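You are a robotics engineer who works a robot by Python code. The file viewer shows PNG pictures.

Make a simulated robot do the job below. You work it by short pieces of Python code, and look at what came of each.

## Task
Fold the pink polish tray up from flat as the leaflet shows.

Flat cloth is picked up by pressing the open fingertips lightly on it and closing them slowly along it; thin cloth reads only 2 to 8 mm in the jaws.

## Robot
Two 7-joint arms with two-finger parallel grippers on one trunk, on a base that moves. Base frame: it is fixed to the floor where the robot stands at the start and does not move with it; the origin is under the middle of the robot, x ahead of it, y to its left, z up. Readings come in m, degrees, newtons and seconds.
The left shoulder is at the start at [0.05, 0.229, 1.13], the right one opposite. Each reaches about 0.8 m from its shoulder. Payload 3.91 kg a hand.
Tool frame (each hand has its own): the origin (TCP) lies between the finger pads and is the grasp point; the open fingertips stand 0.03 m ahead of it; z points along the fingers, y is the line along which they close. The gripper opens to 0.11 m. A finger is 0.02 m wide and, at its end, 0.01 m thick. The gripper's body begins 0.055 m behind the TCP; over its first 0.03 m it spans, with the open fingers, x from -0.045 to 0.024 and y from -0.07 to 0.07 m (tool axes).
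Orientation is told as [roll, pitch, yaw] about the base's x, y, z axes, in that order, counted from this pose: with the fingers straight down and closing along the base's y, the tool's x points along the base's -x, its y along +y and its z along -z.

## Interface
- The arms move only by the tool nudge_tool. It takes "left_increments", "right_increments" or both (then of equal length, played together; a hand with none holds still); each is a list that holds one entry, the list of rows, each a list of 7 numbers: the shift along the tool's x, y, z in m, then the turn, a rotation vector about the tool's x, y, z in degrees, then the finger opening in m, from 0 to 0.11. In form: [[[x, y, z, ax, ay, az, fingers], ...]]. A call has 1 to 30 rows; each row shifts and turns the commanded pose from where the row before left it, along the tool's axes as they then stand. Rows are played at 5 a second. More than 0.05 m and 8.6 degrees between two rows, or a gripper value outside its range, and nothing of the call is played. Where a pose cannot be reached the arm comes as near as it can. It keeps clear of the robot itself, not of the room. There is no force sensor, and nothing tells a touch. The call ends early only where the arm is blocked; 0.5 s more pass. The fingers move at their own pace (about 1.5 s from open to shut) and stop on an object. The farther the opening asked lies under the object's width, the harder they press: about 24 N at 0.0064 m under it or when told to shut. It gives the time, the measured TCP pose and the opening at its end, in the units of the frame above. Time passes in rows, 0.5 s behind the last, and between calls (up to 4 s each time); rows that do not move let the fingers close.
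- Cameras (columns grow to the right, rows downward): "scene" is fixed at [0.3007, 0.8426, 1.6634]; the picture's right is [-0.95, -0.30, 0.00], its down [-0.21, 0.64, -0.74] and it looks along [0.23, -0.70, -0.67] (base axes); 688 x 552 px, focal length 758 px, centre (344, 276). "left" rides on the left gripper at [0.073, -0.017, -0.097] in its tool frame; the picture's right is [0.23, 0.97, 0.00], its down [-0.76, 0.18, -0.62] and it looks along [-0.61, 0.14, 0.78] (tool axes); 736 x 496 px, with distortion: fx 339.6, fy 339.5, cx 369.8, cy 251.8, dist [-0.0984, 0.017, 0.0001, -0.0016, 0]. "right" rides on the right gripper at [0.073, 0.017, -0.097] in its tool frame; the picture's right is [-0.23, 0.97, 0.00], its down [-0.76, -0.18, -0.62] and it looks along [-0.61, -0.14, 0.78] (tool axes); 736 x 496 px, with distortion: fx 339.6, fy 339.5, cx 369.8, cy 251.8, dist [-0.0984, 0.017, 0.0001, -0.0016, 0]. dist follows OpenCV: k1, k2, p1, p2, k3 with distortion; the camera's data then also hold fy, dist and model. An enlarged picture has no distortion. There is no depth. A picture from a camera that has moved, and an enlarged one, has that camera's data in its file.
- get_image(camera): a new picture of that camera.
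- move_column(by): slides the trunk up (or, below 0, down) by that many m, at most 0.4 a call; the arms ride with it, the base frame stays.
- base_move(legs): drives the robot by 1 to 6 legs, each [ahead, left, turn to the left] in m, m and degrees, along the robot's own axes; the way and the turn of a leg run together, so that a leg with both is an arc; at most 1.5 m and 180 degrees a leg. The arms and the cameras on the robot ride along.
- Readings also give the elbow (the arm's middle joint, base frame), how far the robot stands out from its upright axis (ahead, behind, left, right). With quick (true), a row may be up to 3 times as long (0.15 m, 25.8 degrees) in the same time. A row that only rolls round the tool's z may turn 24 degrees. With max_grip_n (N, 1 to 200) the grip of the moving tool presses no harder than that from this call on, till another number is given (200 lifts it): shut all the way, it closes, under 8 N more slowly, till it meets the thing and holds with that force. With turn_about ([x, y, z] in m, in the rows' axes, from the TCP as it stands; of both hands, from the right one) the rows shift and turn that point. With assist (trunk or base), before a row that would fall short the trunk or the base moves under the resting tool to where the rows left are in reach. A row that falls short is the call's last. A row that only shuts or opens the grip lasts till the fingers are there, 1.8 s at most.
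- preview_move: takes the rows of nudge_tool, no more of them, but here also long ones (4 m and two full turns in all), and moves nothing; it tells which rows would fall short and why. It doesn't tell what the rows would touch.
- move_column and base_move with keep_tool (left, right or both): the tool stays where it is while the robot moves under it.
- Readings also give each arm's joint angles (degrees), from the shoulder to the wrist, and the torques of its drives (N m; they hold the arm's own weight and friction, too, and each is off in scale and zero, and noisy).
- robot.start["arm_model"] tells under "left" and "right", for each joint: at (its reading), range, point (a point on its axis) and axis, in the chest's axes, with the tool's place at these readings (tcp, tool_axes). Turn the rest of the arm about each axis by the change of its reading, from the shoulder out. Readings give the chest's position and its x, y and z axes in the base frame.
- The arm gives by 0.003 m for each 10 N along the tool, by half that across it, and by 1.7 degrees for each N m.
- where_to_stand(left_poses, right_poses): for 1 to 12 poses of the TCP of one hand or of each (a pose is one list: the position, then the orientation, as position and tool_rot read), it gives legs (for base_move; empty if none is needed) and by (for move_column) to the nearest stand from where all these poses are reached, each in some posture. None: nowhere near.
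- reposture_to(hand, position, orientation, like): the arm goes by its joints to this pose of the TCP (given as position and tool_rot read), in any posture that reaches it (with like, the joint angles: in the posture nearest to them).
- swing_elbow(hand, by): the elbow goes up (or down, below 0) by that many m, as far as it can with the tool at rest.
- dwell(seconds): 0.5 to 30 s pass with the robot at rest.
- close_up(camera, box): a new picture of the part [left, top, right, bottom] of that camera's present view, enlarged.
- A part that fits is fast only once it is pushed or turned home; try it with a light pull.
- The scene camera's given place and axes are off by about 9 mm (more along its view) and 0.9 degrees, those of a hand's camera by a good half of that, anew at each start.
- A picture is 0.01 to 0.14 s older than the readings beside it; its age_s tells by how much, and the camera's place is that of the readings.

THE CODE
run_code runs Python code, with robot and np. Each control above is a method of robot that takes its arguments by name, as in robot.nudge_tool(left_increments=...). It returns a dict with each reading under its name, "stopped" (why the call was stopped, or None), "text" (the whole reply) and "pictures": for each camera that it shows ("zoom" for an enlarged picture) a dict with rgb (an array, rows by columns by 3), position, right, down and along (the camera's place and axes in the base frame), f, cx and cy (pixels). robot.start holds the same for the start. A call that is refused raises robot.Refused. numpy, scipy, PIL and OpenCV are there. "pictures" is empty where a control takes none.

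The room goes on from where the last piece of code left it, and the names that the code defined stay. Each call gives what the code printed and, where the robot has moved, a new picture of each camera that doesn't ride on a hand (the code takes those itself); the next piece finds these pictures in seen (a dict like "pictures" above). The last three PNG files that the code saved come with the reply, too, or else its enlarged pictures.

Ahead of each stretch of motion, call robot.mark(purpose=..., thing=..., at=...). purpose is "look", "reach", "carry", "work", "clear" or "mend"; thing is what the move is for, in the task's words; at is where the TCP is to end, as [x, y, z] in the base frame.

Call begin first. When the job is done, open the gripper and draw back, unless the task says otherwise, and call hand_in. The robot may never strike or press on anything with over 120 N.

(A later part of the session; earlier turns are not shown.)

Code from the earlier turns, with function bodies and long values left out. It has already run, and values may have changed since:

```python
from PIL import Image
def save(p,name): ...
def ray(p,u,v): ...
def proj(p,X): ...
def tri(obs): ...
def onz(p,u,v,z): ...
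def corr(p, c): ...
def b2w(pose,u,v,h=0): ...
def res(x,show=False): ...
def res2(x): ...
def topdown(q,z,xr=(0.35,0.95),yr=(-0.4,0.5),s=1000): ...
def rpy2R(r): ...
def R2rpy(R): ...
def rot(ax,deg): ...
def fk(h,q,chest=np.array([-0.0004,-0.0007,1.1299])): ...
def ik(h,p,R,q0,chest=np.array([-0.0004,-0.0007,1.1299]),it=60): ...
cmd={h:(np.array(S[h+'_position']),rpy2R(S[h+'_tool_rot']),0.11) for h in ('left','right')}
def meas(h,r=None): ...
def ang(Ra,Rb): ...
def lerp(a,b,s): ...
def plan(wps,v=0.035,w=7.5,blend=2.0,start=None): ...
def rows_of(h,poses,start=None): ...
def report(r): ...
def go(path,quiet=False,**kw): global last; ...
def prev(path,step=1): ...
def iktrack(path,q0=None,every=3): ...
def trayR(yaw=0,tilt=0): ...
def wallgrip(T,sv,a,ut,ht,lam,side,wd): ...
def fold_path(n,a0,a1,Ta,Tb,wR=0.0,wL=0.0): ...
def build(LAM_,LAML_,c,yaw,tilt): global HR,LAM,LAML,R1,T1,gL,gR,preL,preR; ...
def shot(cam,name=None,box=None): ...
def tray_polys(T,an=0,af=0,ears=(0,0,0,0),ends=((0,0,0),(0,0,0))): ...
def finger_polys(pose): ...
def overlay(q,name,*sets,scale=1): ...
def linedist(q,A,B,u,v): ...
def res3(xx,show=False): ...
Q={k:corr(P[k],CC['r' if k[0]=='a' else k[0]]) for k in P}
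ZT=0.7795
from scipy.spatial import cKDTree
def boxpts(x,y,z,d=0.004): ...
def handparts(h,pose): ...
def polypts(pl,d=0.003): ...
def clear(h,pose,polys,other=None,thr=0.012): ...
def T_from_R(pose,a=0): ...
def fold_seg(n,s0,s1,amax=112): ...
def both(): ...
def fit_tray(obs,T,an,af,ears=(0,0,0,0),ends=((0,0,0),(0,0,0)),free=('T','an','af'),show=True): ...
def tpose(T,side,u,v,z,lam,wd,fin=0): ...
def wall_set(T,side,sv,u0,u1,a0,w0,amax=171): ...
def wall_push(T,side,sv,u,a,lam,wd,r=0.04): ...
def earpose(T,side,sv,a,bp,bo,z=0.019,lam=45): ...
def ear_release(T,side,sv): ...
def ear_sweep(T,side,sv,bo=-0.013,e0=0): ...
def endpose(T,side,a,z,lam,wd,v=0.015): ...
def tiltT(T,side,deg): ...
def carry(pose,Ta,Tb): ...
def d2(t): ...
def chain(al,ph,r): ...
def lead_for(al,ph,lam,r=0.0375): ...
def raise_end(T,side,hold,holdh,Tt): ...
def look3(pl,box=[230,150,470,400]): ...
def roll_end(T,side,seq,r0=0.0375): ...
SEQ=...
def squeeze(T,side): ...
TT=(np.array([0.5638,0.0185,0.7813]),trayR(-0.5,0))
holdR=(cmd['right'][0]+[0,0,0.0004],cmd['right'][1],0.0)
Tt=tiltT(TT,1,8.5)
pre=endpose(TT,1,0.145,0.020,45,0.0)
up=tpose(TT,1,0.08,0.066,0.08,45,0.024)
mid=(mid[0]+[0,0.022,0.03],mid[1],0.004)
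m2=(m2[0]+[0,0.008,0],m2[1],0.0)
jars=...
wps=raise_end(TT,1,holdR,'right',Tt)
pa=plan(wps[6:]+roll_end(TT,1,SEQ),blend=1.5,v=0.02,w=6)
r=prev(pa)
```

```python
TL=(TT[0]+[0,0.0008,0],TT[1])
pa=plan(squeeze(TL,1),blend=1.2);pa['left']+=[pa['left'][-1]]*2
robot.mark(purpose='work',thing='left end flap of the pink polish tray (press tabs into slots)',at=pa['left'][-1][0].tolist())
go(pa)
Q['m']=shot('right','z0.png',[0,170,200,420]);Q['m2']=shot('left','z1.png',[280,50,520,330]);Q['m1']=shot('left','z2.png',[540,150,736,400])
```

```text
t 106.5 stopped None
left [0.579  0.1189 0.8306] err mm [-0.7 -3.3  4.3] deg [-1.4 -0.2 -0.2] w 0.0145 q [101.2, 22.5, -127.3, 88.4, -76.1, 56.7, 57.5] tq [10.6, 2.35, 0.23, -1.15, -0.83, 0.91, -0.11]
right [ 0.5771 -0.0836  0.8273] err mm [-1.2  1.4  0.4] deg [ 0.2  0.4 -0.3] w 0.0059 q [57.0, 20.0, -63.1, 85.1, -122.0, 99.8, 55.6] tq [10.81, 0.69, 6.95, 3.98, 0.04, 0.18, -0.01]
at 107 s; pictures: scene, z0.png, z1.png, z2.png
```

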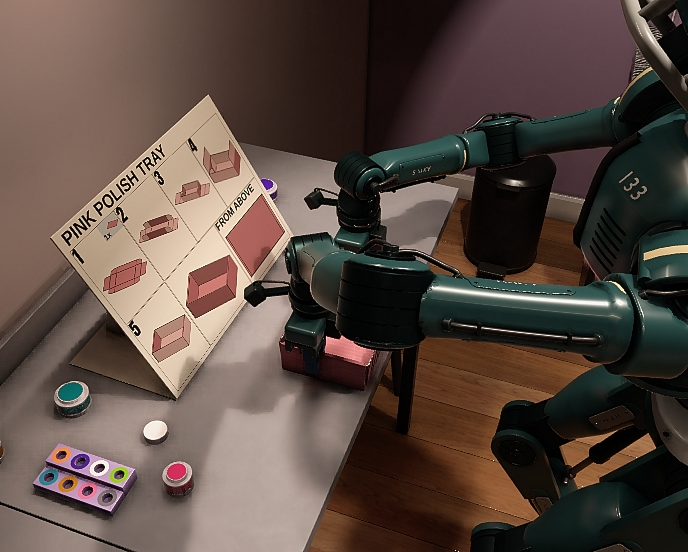

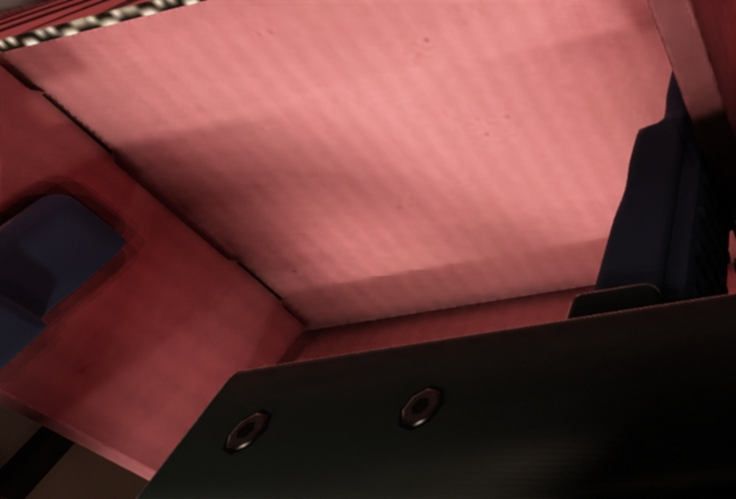

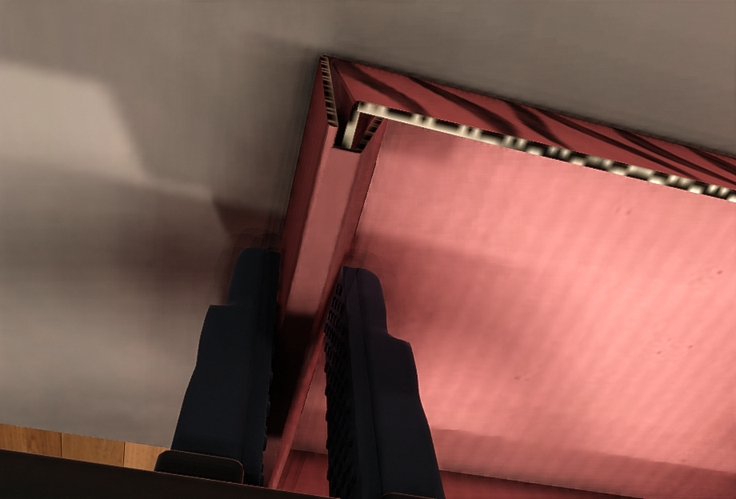

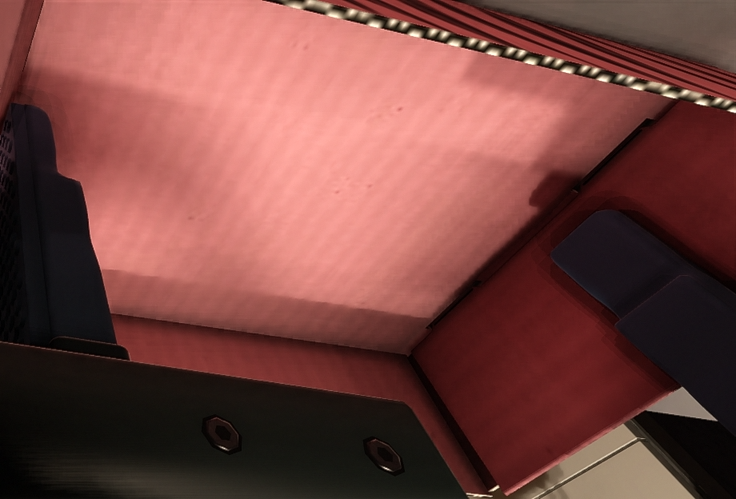

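```python
def sq(a_out,z_out,lam,wd,ask):
    m=d2(-lam);L=np.array([a_out,z_out])-m*wd;p=endpose(TL,1,*L,lam,wd);return (p[0],p[1],ask)
wps=[{'left':sq(0.002,0.0195,1,0.0135,0.008),'n':2},{'left':sq(0.002,0.0205,4,0.012,0.003),'n':2},{'left':sq(0.002,0.0205,3,0.009,0.0),'n':2}]
pa=plan(wps,blend=1.2)
robot.mark(purpose='mend',thing='left end flap of the pink polish tray (press tabs into slots)',at=pa['left'][-1][0].tolist())
go(pa)
Q['m']=shot('right','z0.png',[0,170,200,420]);Q['m2']=shot('left','z1.png',[280,50,520,330])
```

```text
t 113.1 stopped None
left [0.5784 0.1229 0.8317] err mm [-1.3 -0.1 -0.3] deg [ 0.6  0.1 -0. ] w 0.007 q [101.1, 23.9, -126.9, 88.9, -75.9, 56.3, 56.7] tq [15.12, 0.55, 4.72, -0.33, 0.17, -0.7, -0.09]
right [ 0.5783 -0.0843  0.827 ] err mm [-0.   0.7  0.1] deg [-0.1  0.2  0.1] w 0.0058 q [57.3, 19.9, -63.3, 85.2, -122.1, 100.0, 55.5] tq [9.09, -1.39, 6.37, 4.17, 0.45, -0.39, 0.07]
at 113 s; pictures: scene, z0.png, z1.png
```

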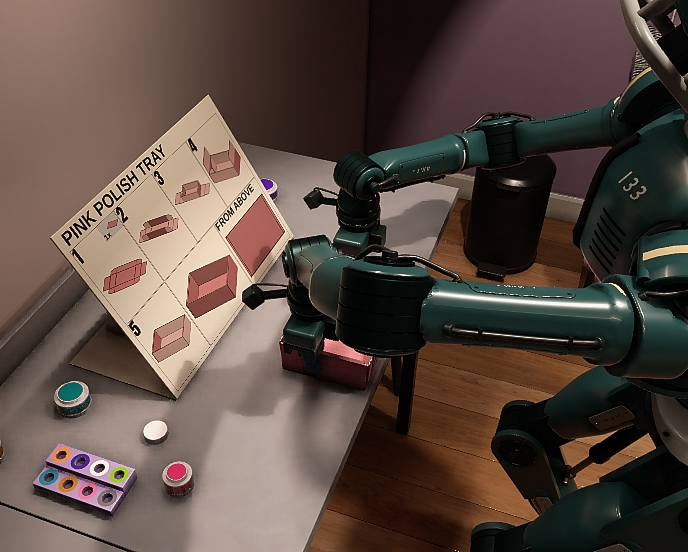

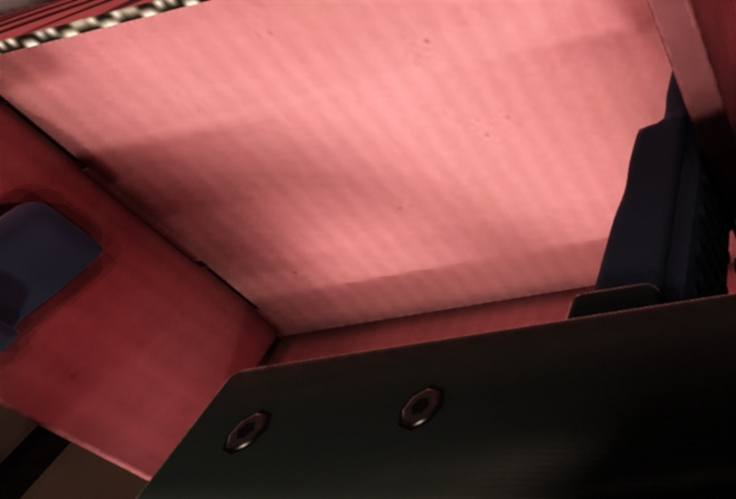

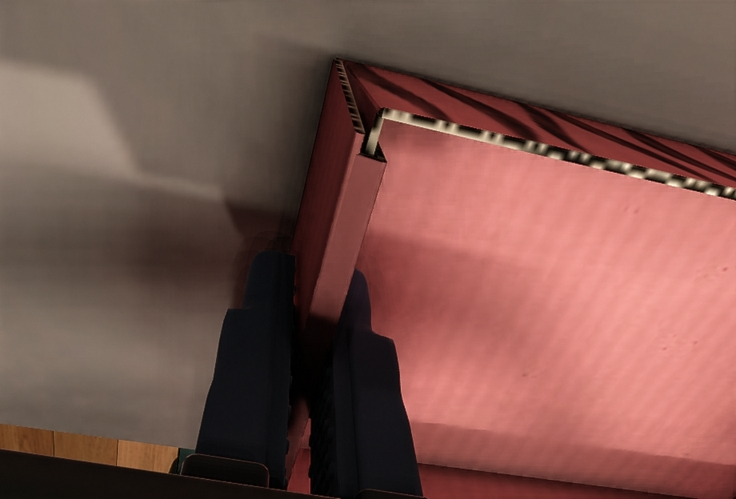

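```python
pa=plan([{'left':sq(0.0012,0.019,0,0.006,0.0),'n':2}],blend=1);pa['left']+=[pa['left'][-1]]
robot.mark(purpose='work',thing='left end flap of the pink polish tray (press tabs into slots)',at=pa['left'][-1][0].tolist())
go(pa)
Q['m']=shot('right','z0.png',[0,190,150,360]);Q['m2']=shot('left','z1.png',[280,50,520,330]);Q['m1']=shot('left','z2.png',[586,180,736,340])
```

```text
t 114.0 stopped None
left [0.5775 0.1229 0.8322] err mm [-2.2  0.7  1.9] deg [-0.  -0.1  0.1] w 0.0062 q [101.4, 22.2, -127.6, 88.3, -76.4, 57.8, 58.1] tq [13.44, 1.0, 3.31, -0.65, 0.04, -0.61, -0.05]
right [ 0.5774 -0.0843  0.8282] err mm [-0.9  0.7  1.3] deg [0.  0.2 0.1] w 0.0058 q [57.1, 20.0, -63.2, 85.1, -122.1, 99.9, 55.5] tq [9.7, -0.27, 6.51, 4.59, 0.44, -0.17, 0.02]
at 114 s; pictures: scene, z0.png, z1.png, z2.png
```

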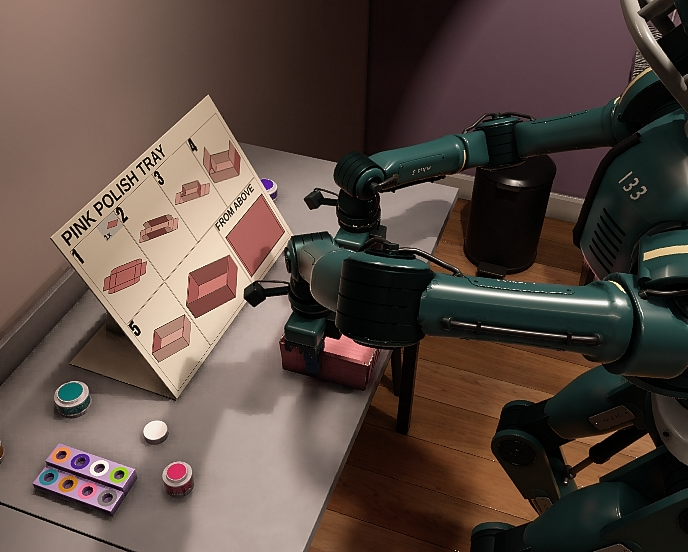

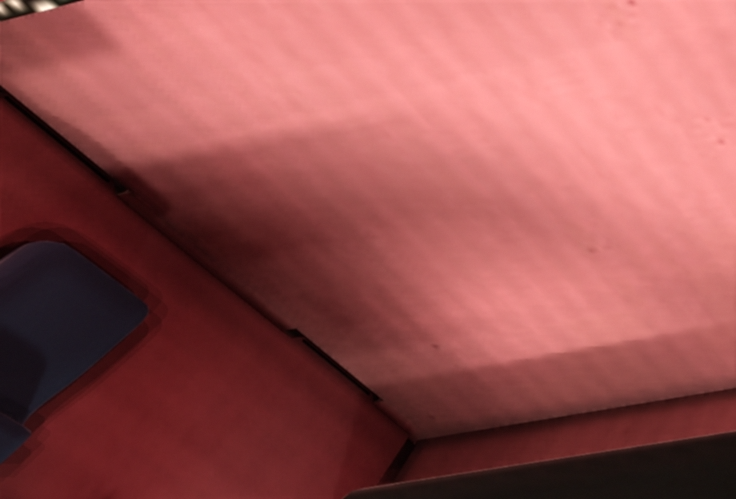

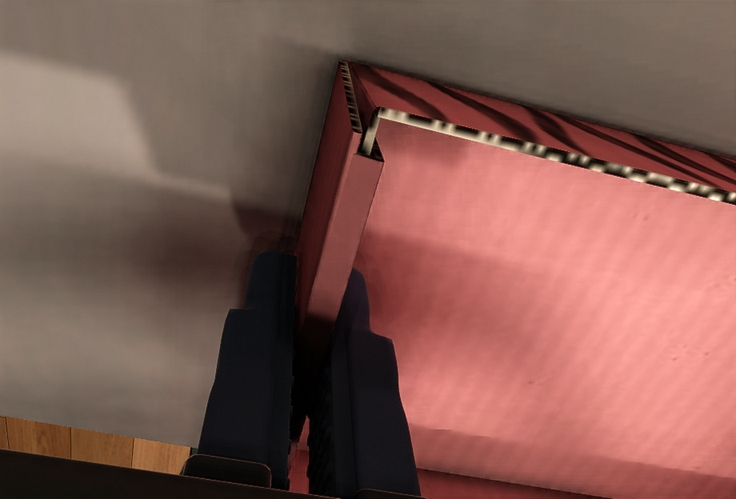

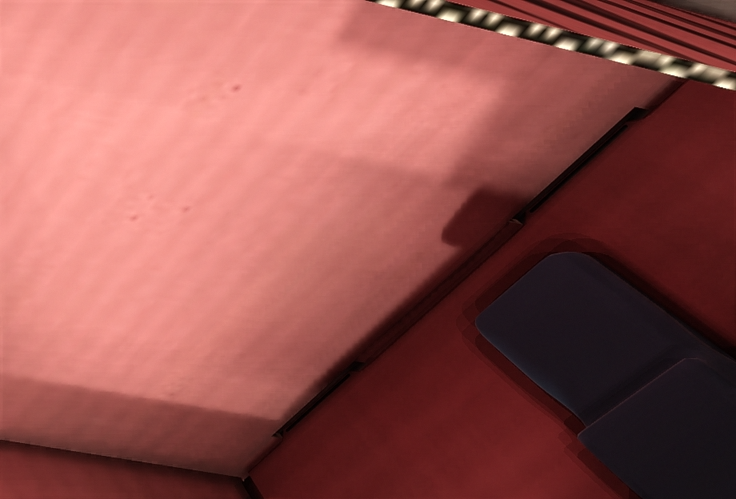

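```python
oL=(cmd['left'][0]+[0,0,0.002],cmd['left'][1],0.04);oR=(cmd['right'][0]+[0,0,0.001],cmd['right'][1],0.04)
pa=plan([{'left':oL,'right':oR,'n':3}],blend=1)
robot.mark(purpose='clear',thing='pink polish tray',at=oL[0].tolist())
go(pa)
Q['m']=shot('right','z0.png');Q['m2']=shot('left','z1.png');Q['m1']=shot('left','z2.png',[280,50,520,330])
```

```text
t 115.9 stopped None
left [0.5787 0.1218 0.8323] err mm [-1.  -0.4 -0. ] deg [-0.1 -0.1  0.1] w 0.0397 q [101.6, 22.3, -127.5, 88.5, -76.3, 57.9, 58.2] tq [14.79, 1.44, 4.07, -0.61, 0.04, -0.03, -0.08]
right [ 0.578  -0.085   0.8292] err mm [-0.3 -0.   1.3] deg [ 0.1  0.2 -0.1] w 0.0394 q [57.2, 20.1, -63.1, 85.4, -121.9, 100.1, 55.6] tq [9.6, -0.74, 6.48, 4.02, 0.27, -0.06, 0.05]
at 116 s; pictures: scene, z0.png, z1.png, z2.png
```

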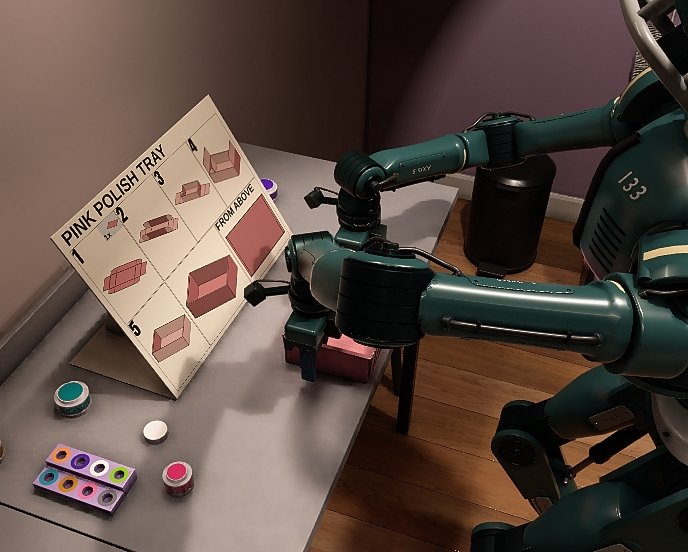

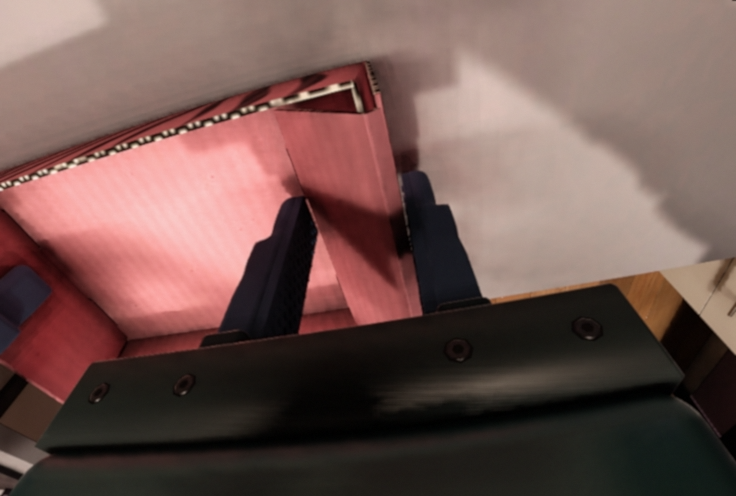

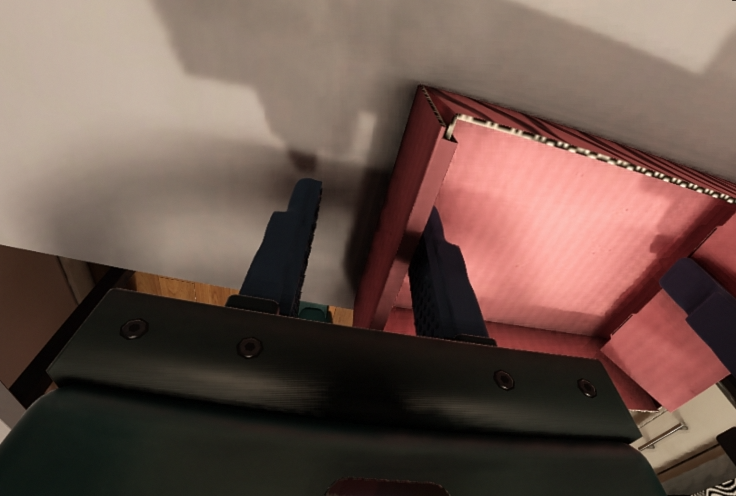

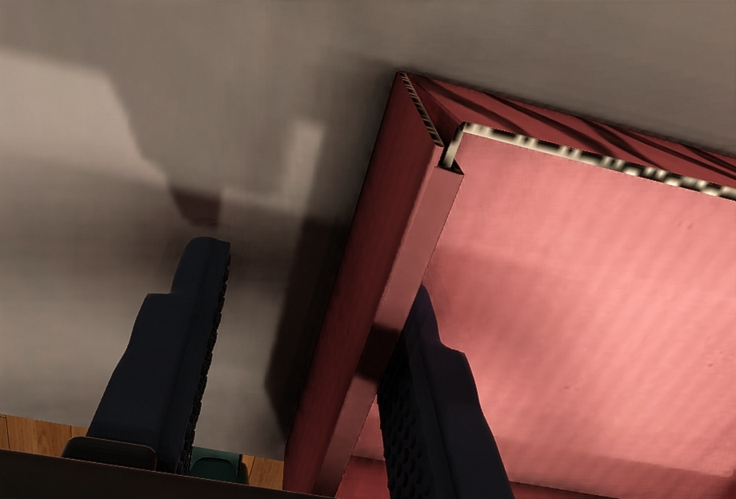

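```python
def sqR(a_out,z_out,lam,wd,ask):
    m=d2(-lam);L=np.array([a_out,z_out])-m*wd;p=endpose(TL,-1,*L,lam,wd);return (p[0],p[1],ask)
wps=[{'right':sqR(0.011,0.019,2,0.024,0.024),'n':2},{'right':sqR(0.006,0.02,3,0.014,0.013),'n':2},{'right':sqR(0.003,0.0205,3,0.007,0.0),'n':2.5}]
pa=plan(wps,blend=1.0);pa['right']+=[pa['right'][-1]]
robot.mark(purpose='mend',thing='right end flap of the pink polish tray (press tabs into slots)',at=pa['right'][-1][0].tolist())
go(pa)
Q['m']=shot('left','z0.png',[586,180,736,340]);Q['m2']=shot('right','z1.png',[230,40,470,340]);Q['m1']=shot('left','z2.png',[280,50,520,330])
```

```text
t 118.3 stopped None
left [0.5787 0.1218 0.8324] err mm [-1.  -0.4  0.1] deg [-0.1 -0.1  0.1] w 0.0397 q [101.6, 22.3, -127.5, 88.5, -76.3, 57.9, 58.2] tq [14.75, 1.08, 4.06, -0.7, -0.07, -0.1, -0.05]
right [ 0.5773 -0.086   0.8321] err mm [-0.6  0.7  0.2] deg [-0.2 -0.1 -0. ] w 0.0056 q [56.5, 21.5, -61.7, 86.9, -120.8, 98.6, 55.1] tq [10.15, -0.55, 6.82, 3.99, 0.3, -0.08, 0.07]
at 118 s; pictures: scene, z0.png, z1.png, z2.png
```

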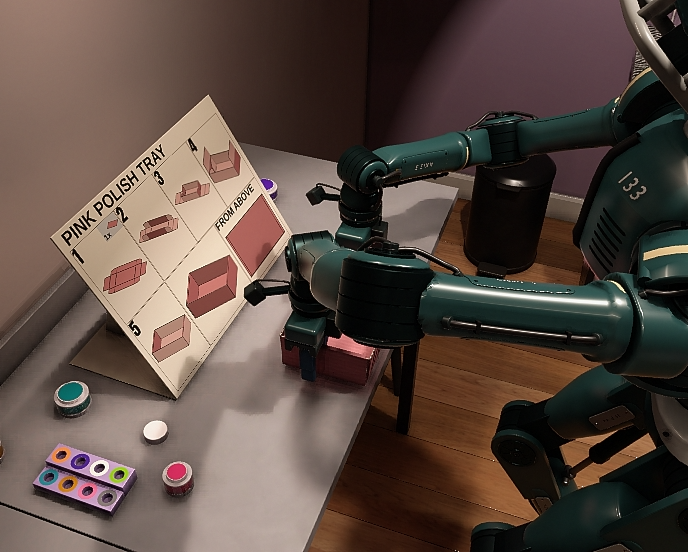

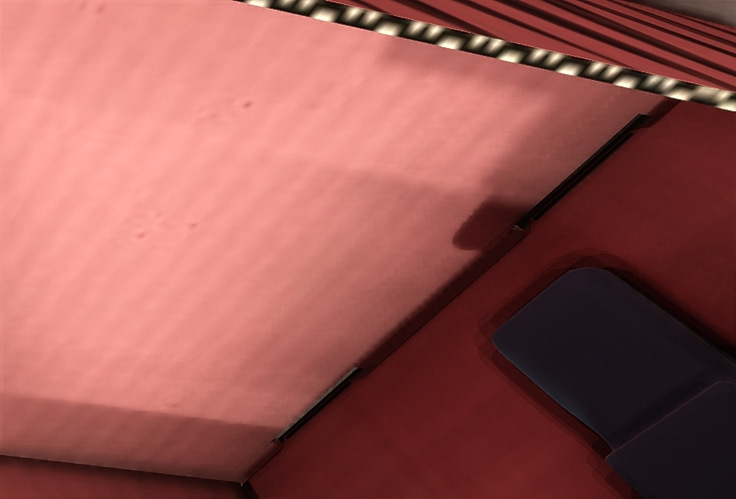

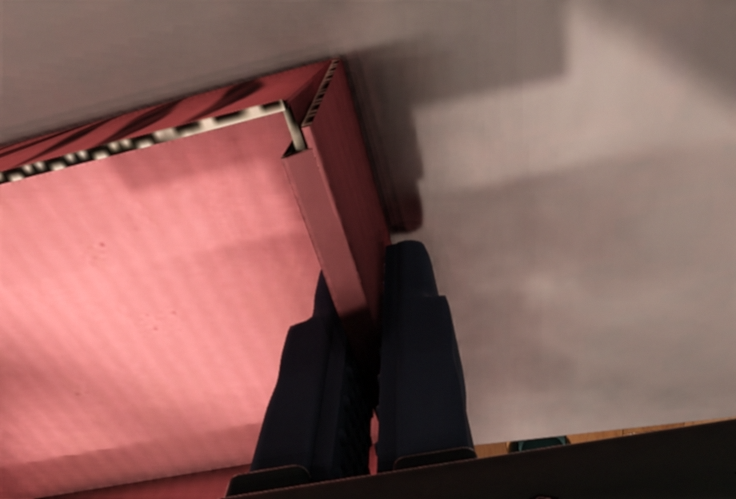

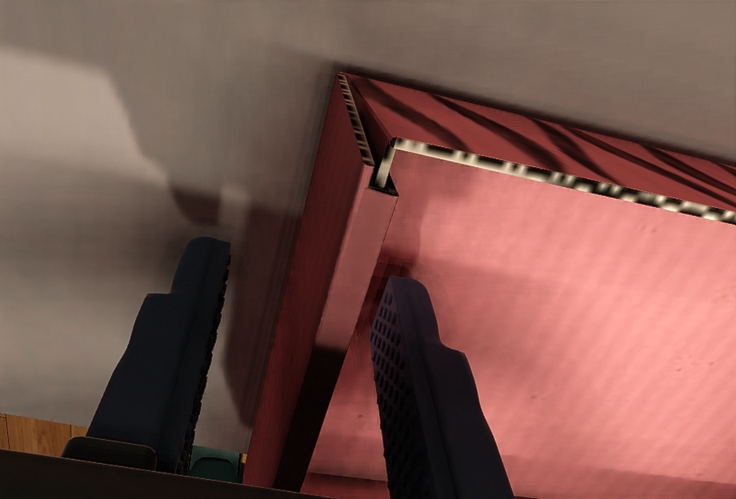

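```python
wps=[{'right':sqR(0.002,0.019,0,0.006,0.0),'n':2},{'right':sqR(0.002,0.0135,-1,0.006,0.0),'n':3}]
pa=plan(wps,blend=1.0);pa['right']+=[pa['right'][-1]]
robot.mark(purpose='mend',thing='right end flap of the pink polish tray (press tabs into slots)',at=pa['right'][-1][0].tolist())
go(pa,max_grip_n=8)
Q['m']=shot('left','z0.png',[586,180,736,340]);Q['m2']=shot('right','z1.png',[230,40,470,340]);Q['m1']=shot('right','z2.png',[0,190,150,360])
```

```text
t 120.1 stopped None
left [0.5782 0.1218 0.8326] err mm [-1.5 -0.4  0.3] deg [-0.1 -0.2  0.1] w 0.0397 q [101.6, 22.3, -127.5, 88.5, -76.3, 57.9, 58.2] tq [14.86, 0.92, 4.04, -0.59, -0.1, -0.08, -0.02]
right [ 0.5786 -0.0848  0.8297] err mm [ 0.7 -0.7  5. ] deg [ 0.2 -0.   0.1] w 0.006 q [57.6, 19.7, -63.7, 85.1, -122.4, 100.4, 55.9] tq [7.85, -0.29, 4.51, 2.53, 0.0, -0.27, 0.08]
at 120 s; pictures: scene, z0.png, z1.png, z2.png
```

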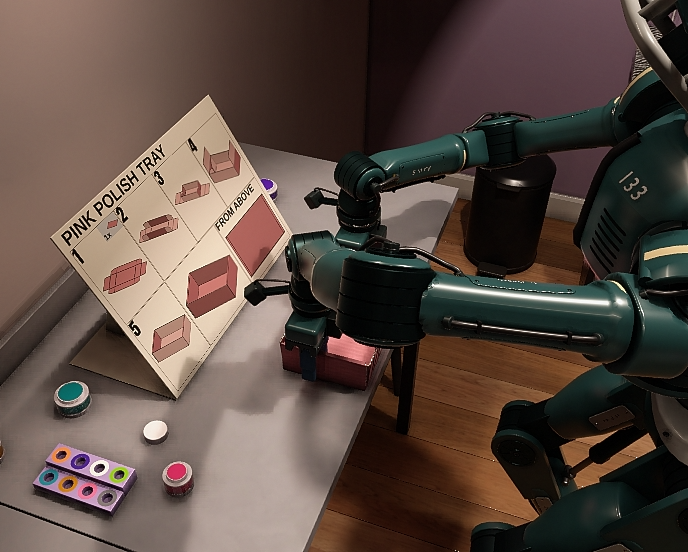

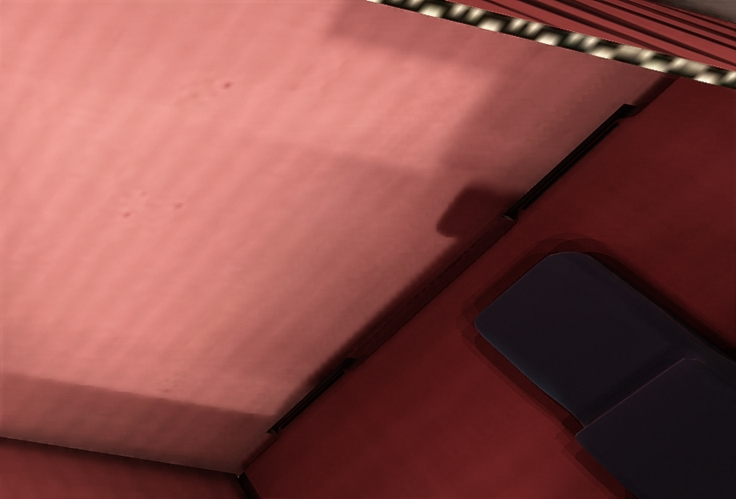

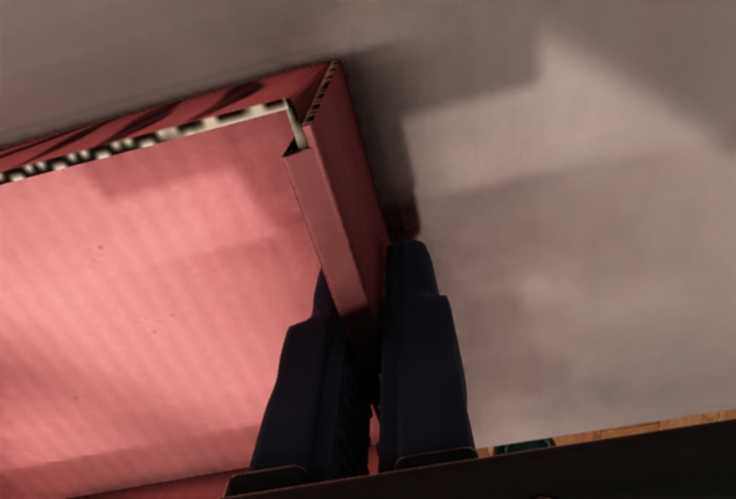

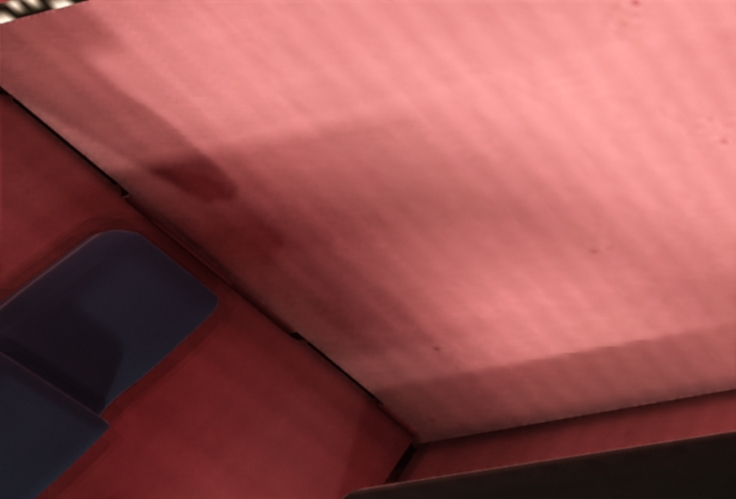

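```python
def bright(q,name,g=0.55):
    im=np.asarray(q['rgb']).astype(float)/255;Image.fromarray((255*im**g).astype(np.uint8)).save(name)
q=shot('left',None,[640,195,736,275]);bright(q,'z0.png')
q=shot('left',None,[610,260,700,335]);bright(q,'z1.png')
q=shot('right',None,[30,260,120,345]);bright(q,'z2.png')
```

```text
at 120 s; pictures: z0.png, z1.png, z2.png
```

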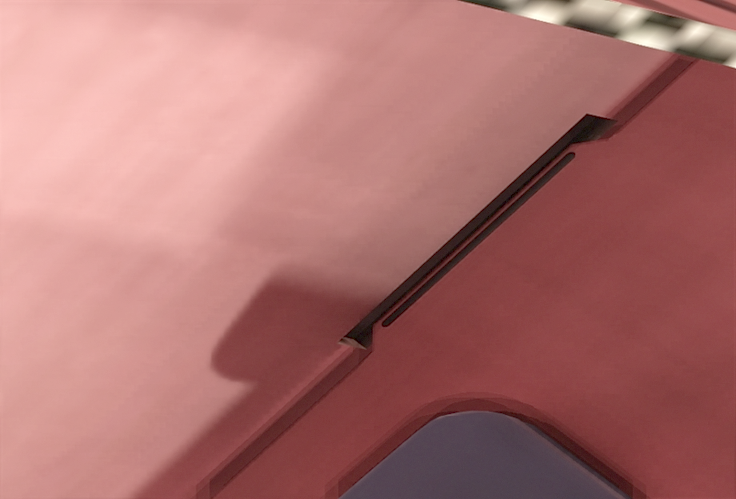

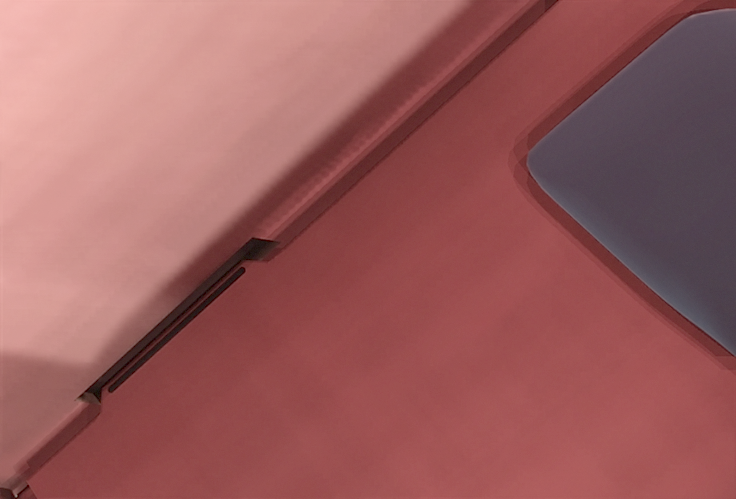

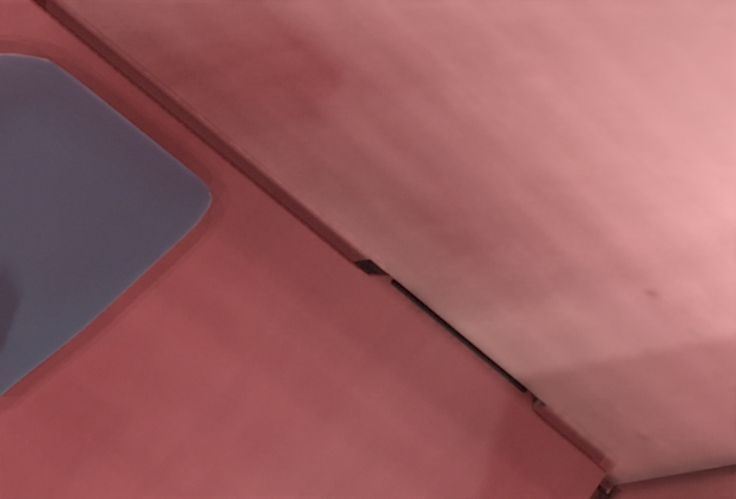

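```python
pa=plan([{'right':sqR(0.002,0.0065,-1,0.006,0.0),'n':4}],blend=1.0);pa['right']+=[pa['right'][-1]]
robot.mark(purpose='mend',thing='right end flap of the pink polish tray (press tabs into slots)',at=pa['right'][-1][0].tolist())
go(pa,max_grip_n=6)
q=shot('left',None,[640,195,736,275]);bright(q,'z0.png')
q=shot('left',None,[610,260,700,335]);bright(q,'z1.png')
Q['m2']=shot('right','z2.png',[230,40,470,340])
```

```text
t 121.3 stopped None
left [0.5783 0.122  0.8326] err mm [-1.4 -0.2  0.3] deg [-0.1 -0.2  0.1] w 0.0397 q [101.6, 22.3, -127.5, 88.5, -76.3, 57.9, 58.2] tq [15.1, 1.13, 3.93, -0.71, -0.06, -0.12, -0.06]
right [ 0.5775 -0.0845  0.8234] err mm [-0.4 -0.4  5.7] deg [ 0.4 -0.4  0.1] w 0.0062 q [57.1, 19.8, -63.9, 85.0, -122.8, 99.5, 55.8] tq [6.39, 0.32, 3.67, 2.08, 0.26, 0.18, 0.08]
at 121 s; pictures: scene, z0.png, z1.png, z2.png
```

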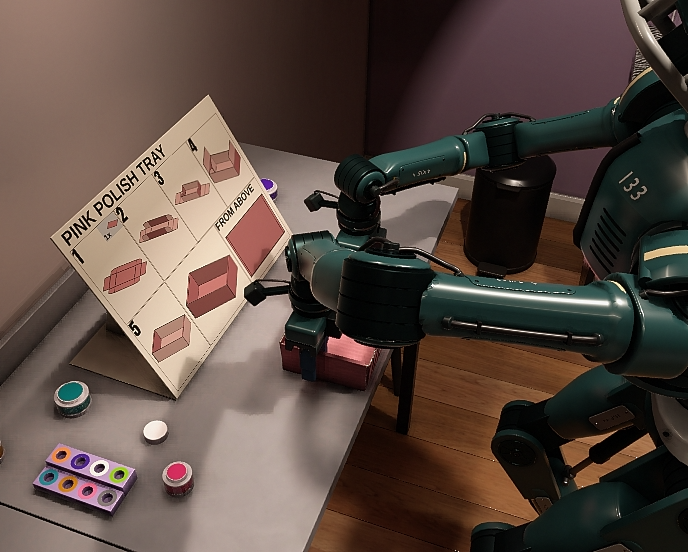

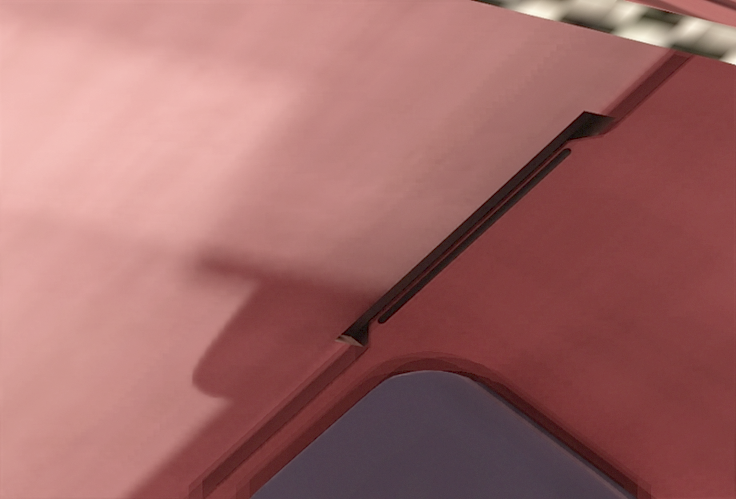

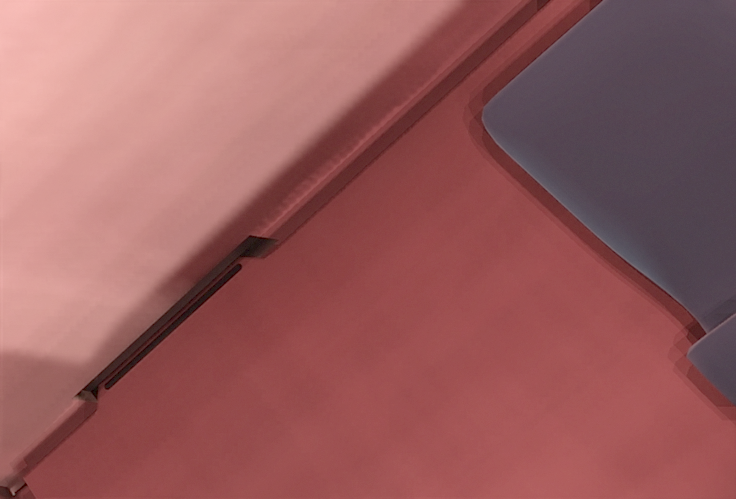

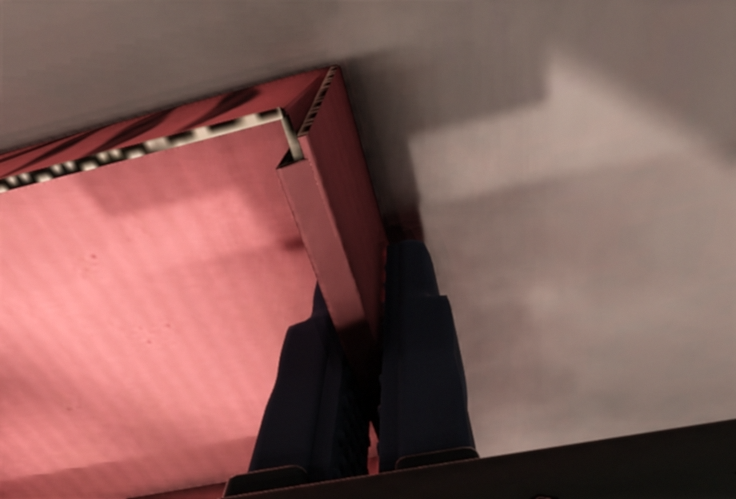

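```python
qa=shot('left',None,[668,212,728,262]);bright(qa,'z0.png',0.45)
qb=shot('right',None,[62,292,122,342]);bright(qb,'z1.png',0.45)
qc=shot('scene',None,[335,345,395,393]);bright(qc,'z2.png',0.45)
print(qa['position'],qa['f'],qb['position'],qb['f'])
q=shot('left',None,[640,195,736,275]);zb=0.782
for n,(u,v) in dict(front_far=(584,111),back_far=(616,116),front_near=(337,338),back_near=(366,345),flap_edge=(612,132),flap_edge2=(362,357),tab_tip=(567,141),tab_tip2=(378,316),rod=(570,151)).items():
    print(n,onz(q,u,v,zb))
```

```text
[0.6557 0.1379 0.9329] 3017.4 [ 0.6484 -0.1038  0.9225] 3037.8
front_far [ 0.6106 -0.0774  0.782 ]
back_far [ 0.6108 -0.0808  0.782 ]
front_near [ 0.5832 -0.0773  0.782 ]
back_near [ 0.5831 -0.081   0.782 ]
flap_edge [ 0.6093 -0.0821  0.782 ]
flap_edge2 [ 0.5817 -0.0819  0.782 ]
tab_tip [ 0.6076 -0.0789  0.782 ]
tab_tip2 [ 0.5864 -0.079   0.782 ]
rod [ 0.6067 -0.0801  0.782 ]
at 121 s; pictures: z0.png, z1.png, z2.png
```

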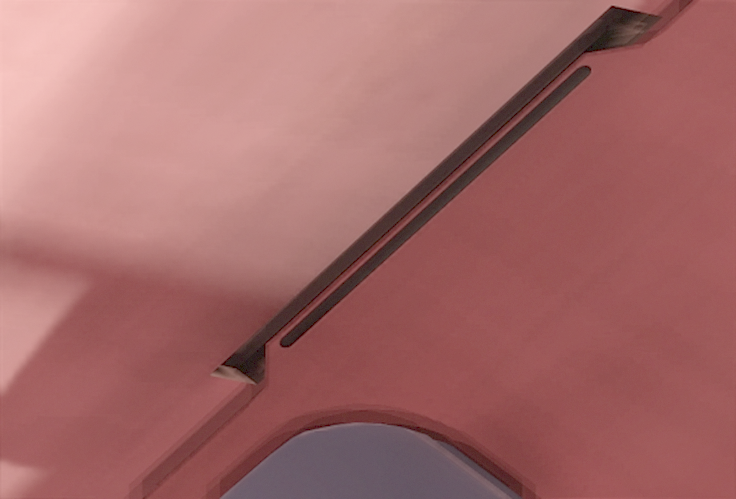

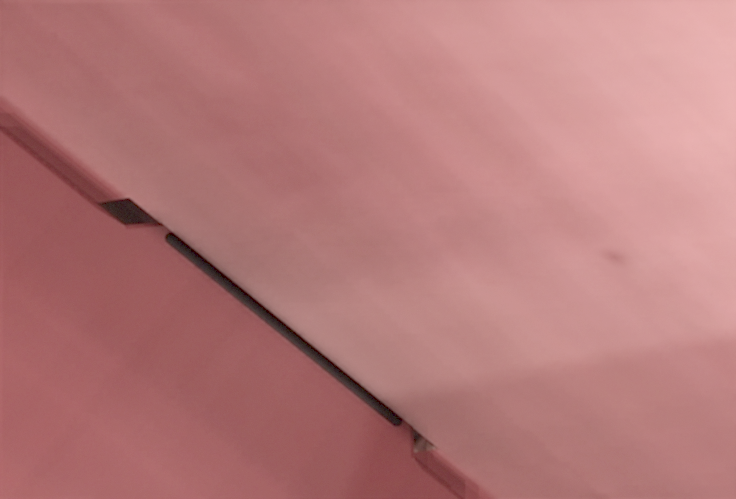

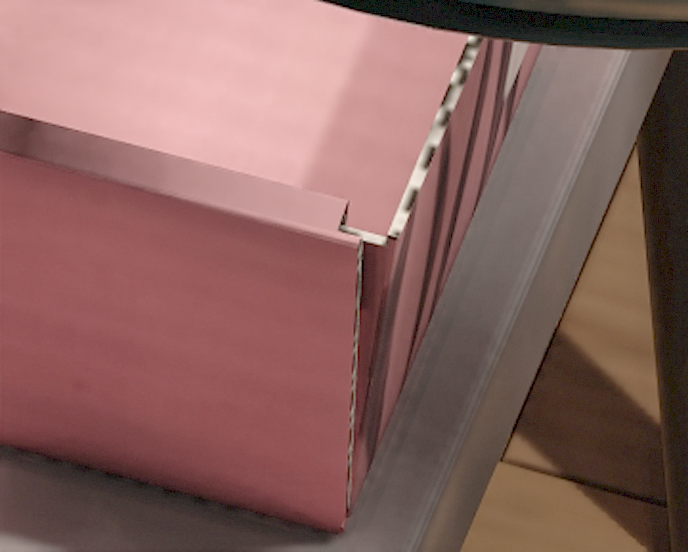

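```python
p0=cmd['right'];pa={'right':[p0]*2}
pa['right']+=plan([{'right':sqR(0.002,-0.002,-2,0.006,0.0),'n':5}],blend=1.0)['right'];pa['right']+=[pa['right'][-1]]
robot.mark(purpose='mend',thing='right end flap of the pink polish tray (press tabs into slots)',at=(cmd['right'][0]+[0,0,0.003]).tolist())
go(pa,max_grip_n=15)
qa=shot('left',None,[668,212,728,262]);bright(qa,'z0.png',0.45)
q=shot('left',None,[610,260,700,335]);bright(q,'z1.png')
Q['m2']=shot('right','z2.png',[230,40,470,340])
```

```text
t 123.2 stopped None
left [0.5777 0.1231 0.8337] err mm [-2.   0.9  1.4] deg [-0.1 -0.2  0.1] w 0.0397 q [101.5, 22.3, -127.5, 88.4, -76.4, 57.9, 58.1] tq [14.55, 1.57, 4.12, -0.77, -0.09, -0.12, -0.04]
right [ 0.5784 -0.0828  0.8203] err mm [ 0.5  0.8 11.1] deg [ 1.  -0.3  0.2] w 0.0063 q [57.1, 19.4, -64.4, 84.2, -123.1, 99.2, 55.5] tq [3.31, -0.02, 1.46, 0.72, -0.02, -0.32, 0.07]
at 123 s; pictures: scene, z0.png, z1.png, z2.png
```

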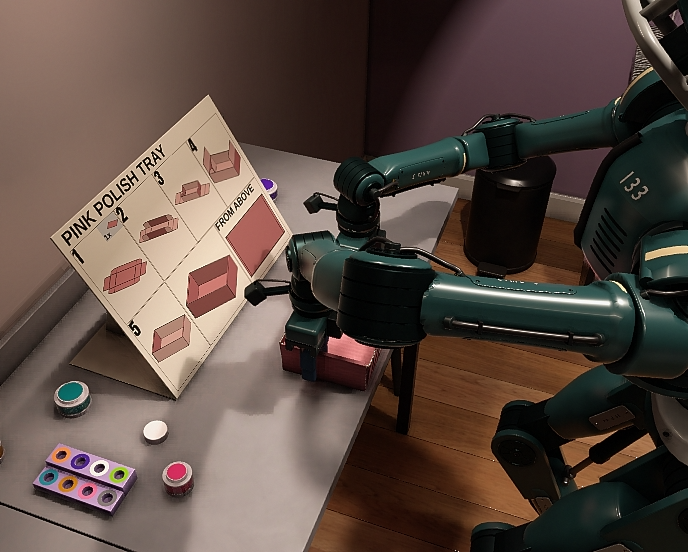

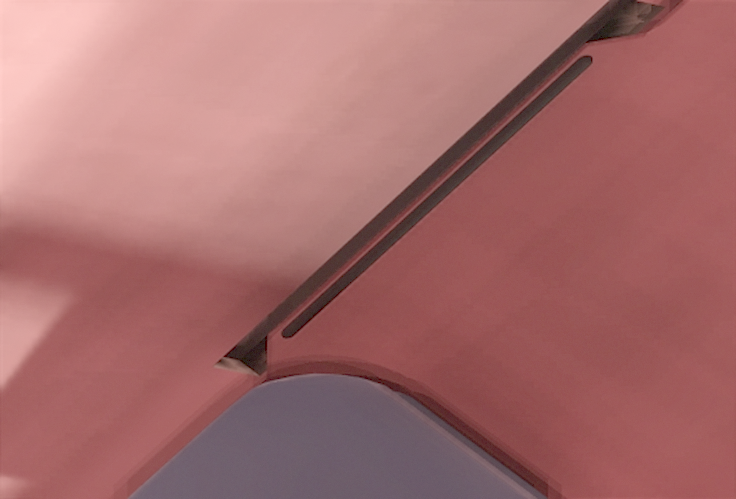

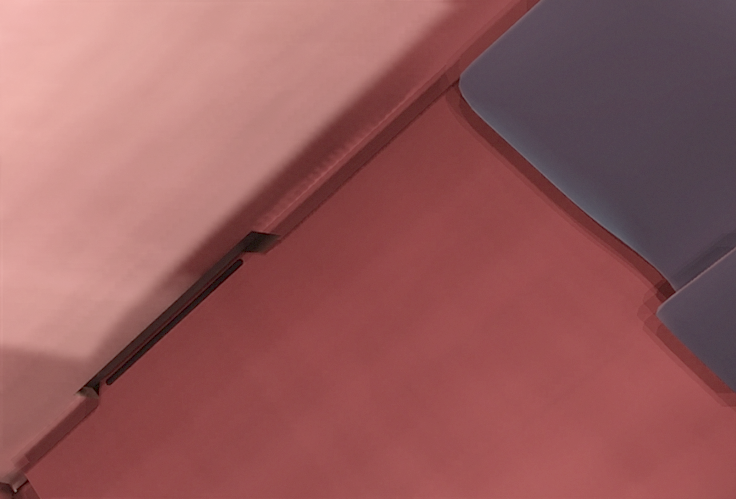

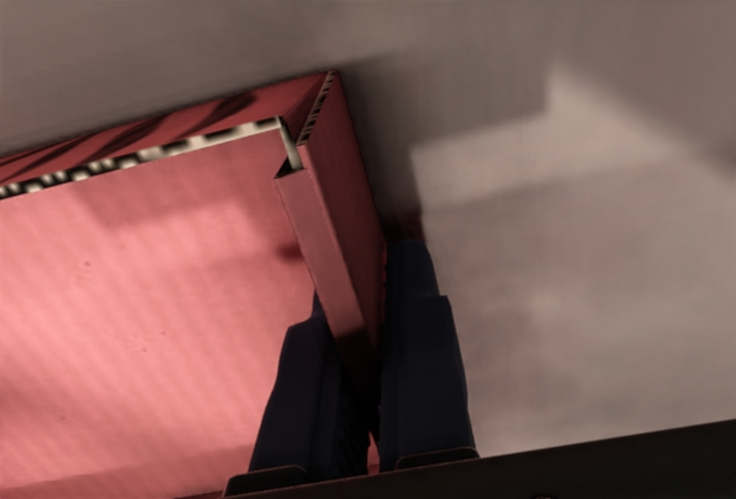

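```python
pa=plan([{'right':sqR(0.002,0.008,0,0.006,0.0),'n':2}],blend=1.0)
robot.mark(purpose='mend',thing='right end flap of the pink polish tray (ease the pressure)',at=pa['right'][-1][0].tolist())
go(pa)
for n,(u,v) in dict(front_far=(163,225),endedge=(131,199),flap_edge=(100,204),flap_edge1=(126,225),flap_edge0=(0,127),front_near=(433,446),flap_edge2=(414,458),rod=(169,237),rod2=(398,422)).items():
    print(n,onz(qb,u,v,zb))
for n,(u,v) in dict(front_far=(612,6),back_far=(660,15),front_near=(211,373),flap_edge=(645,42),flap_edge2=(264,382),tab_tip=(586,51),tab_tip2=(266,343),rod=(587,70),rod2=(285,343)).items():
    print(n,onz(q if False else qa,u,v,zb))
q1=shot('right',None,[230,40,400,200]);bright(q1,'z0.png',0.6)
q2=shot('left',None,[380,60,520,200]);bright(q2,'z1.png',0.6)
q3=shot('left',None,[600,250,736,420]);bright(q3,'z2.png',0.6)
```

```text
t 124.1 stopped None
left [0.5781 0.1224 0.8322] err mm [-1.6  0.2 -0.1] deg [-0.1 -0.1  0.1] w 0.0397 q [101.6, 22.3, -127.5, 88.5, -76.3, 57.9, 58.1] tq [14.95, 1.38, 3.61, -0.71, -0.07, -0.1, -0.05]
right [ 0.5782 -0.0855  0.8203] err mm [ 0.3 -0.9  1. ] deg [-0.  -0.1  0.1] w 0.006 q [56.7, 20.3, -63.9, 85.2, -122.5, 98.7, 55.4] tq [9.47, -0.16, 6.43, 3.77, 0.32, -0.03, 0.03]
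front_far [0.5384 0.1215 0.782 ]
endedge [0.5411 0.1215 0.782 ]
flap_edge [0.5412 0.1239 0.782 ]
flap_edge1 [0.539  0.1239 0.782 ]
flap_edge0 [0.5491 0.1241 0.782 ]
front_near [0.5135 0.1216 0.782 ]
flap_edge2 [0.5127 0.1239 0.782 ]
rod [0.5373 0.122  0.782 ]
rod2 [0.5165 0.122  0.782 ]
front_far [ 0.6088 -0.0802  0.782 ]
back_far [ 0.6089 -0.0834  0.782 ]
front_near [ 0.5811 -0.0799  0.782 ]
flap_edge [ 0.6072 -0.0843  0.782 ]
flap_edge2 [ 0.5812 -0.0838  0.782 ]
tab_tip [ 0.606  -0.0815  0.782 ]
tab_tip2 [ 0.5839 -0.0813  0.782 ]
rod [ 0.6049 -0.0827  0.782 ]
rod2 [ 0.5841 -0.0825  0.782 ]
at 124 s; pictures: scene, z0.png, z1.png, z2.png
```

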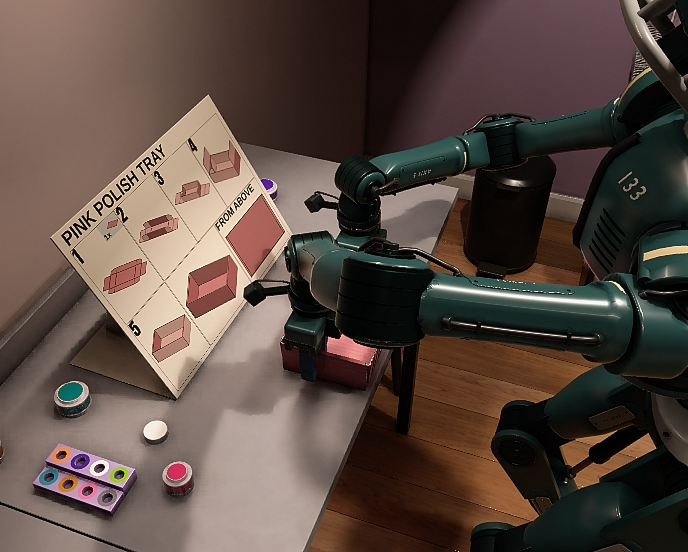

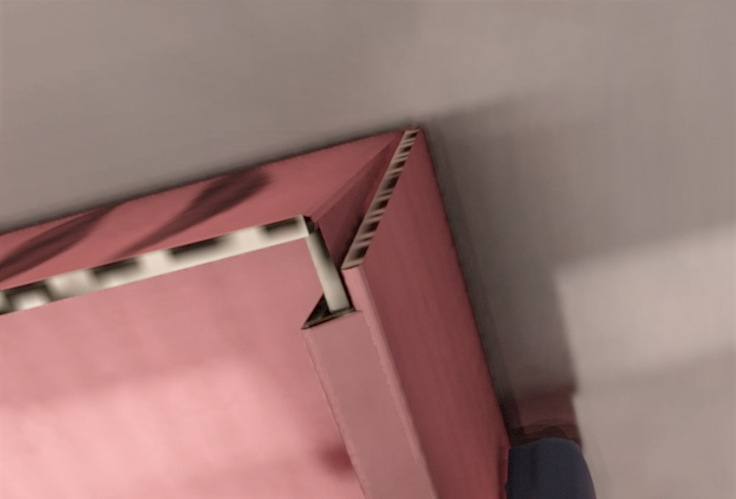

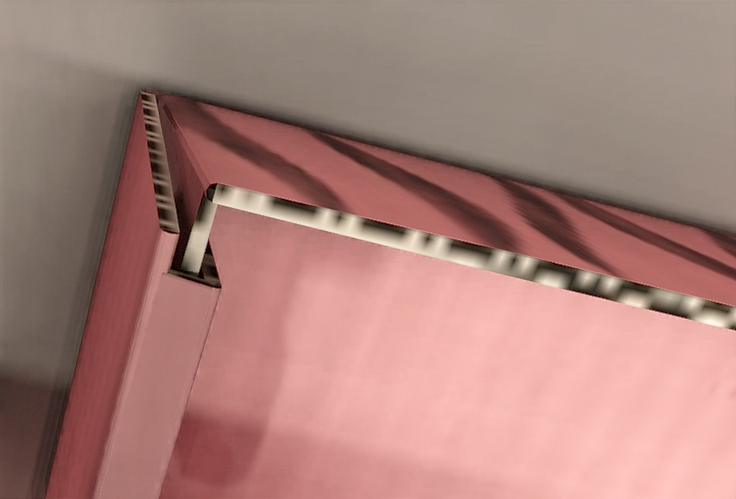

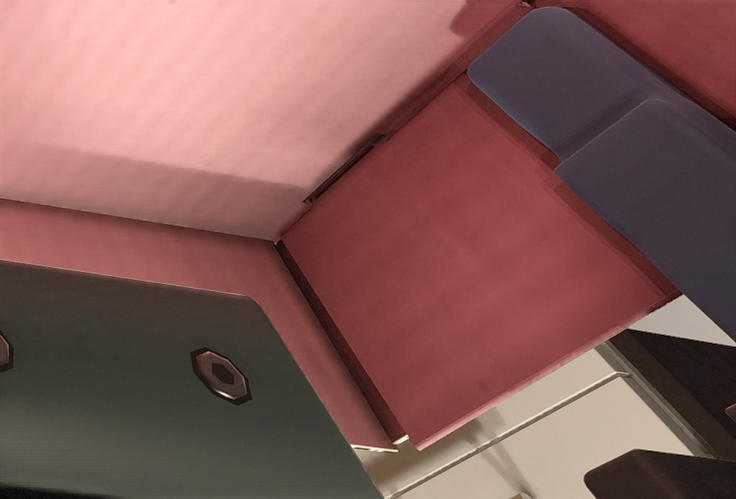

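```python
def onv(q,u,v,vv,T=TT):
    o,d=ray(q,u,v);c,Rb=T;n=Rb[:,0];X=o+d*((vv-(o-c)@n)/(d@n));return (X-c)@Rb*1000
q4=shot('right',None,[275,100,345,165]);bright(q4,'z0.png',0.6)
q5=shot('left',None,[415,100,485,165]);bright(q5,'z1.png',0.6)
print('right',onv(q1,357,311,0.0608),onv(q1,305,327,0.0608))
print('left',onv(q2,168,272,0.0608),onv(q2,220,287,0.0608))
```

```text
right [  60.8    -101.6173   51.3937] [ 60.8    -97.0141  52.4556]
left [ 60.8    106.8929  56.7208] [ 60.8    102.447   57.4103]
at 124 s; pictures: z0.png, z1.png
```

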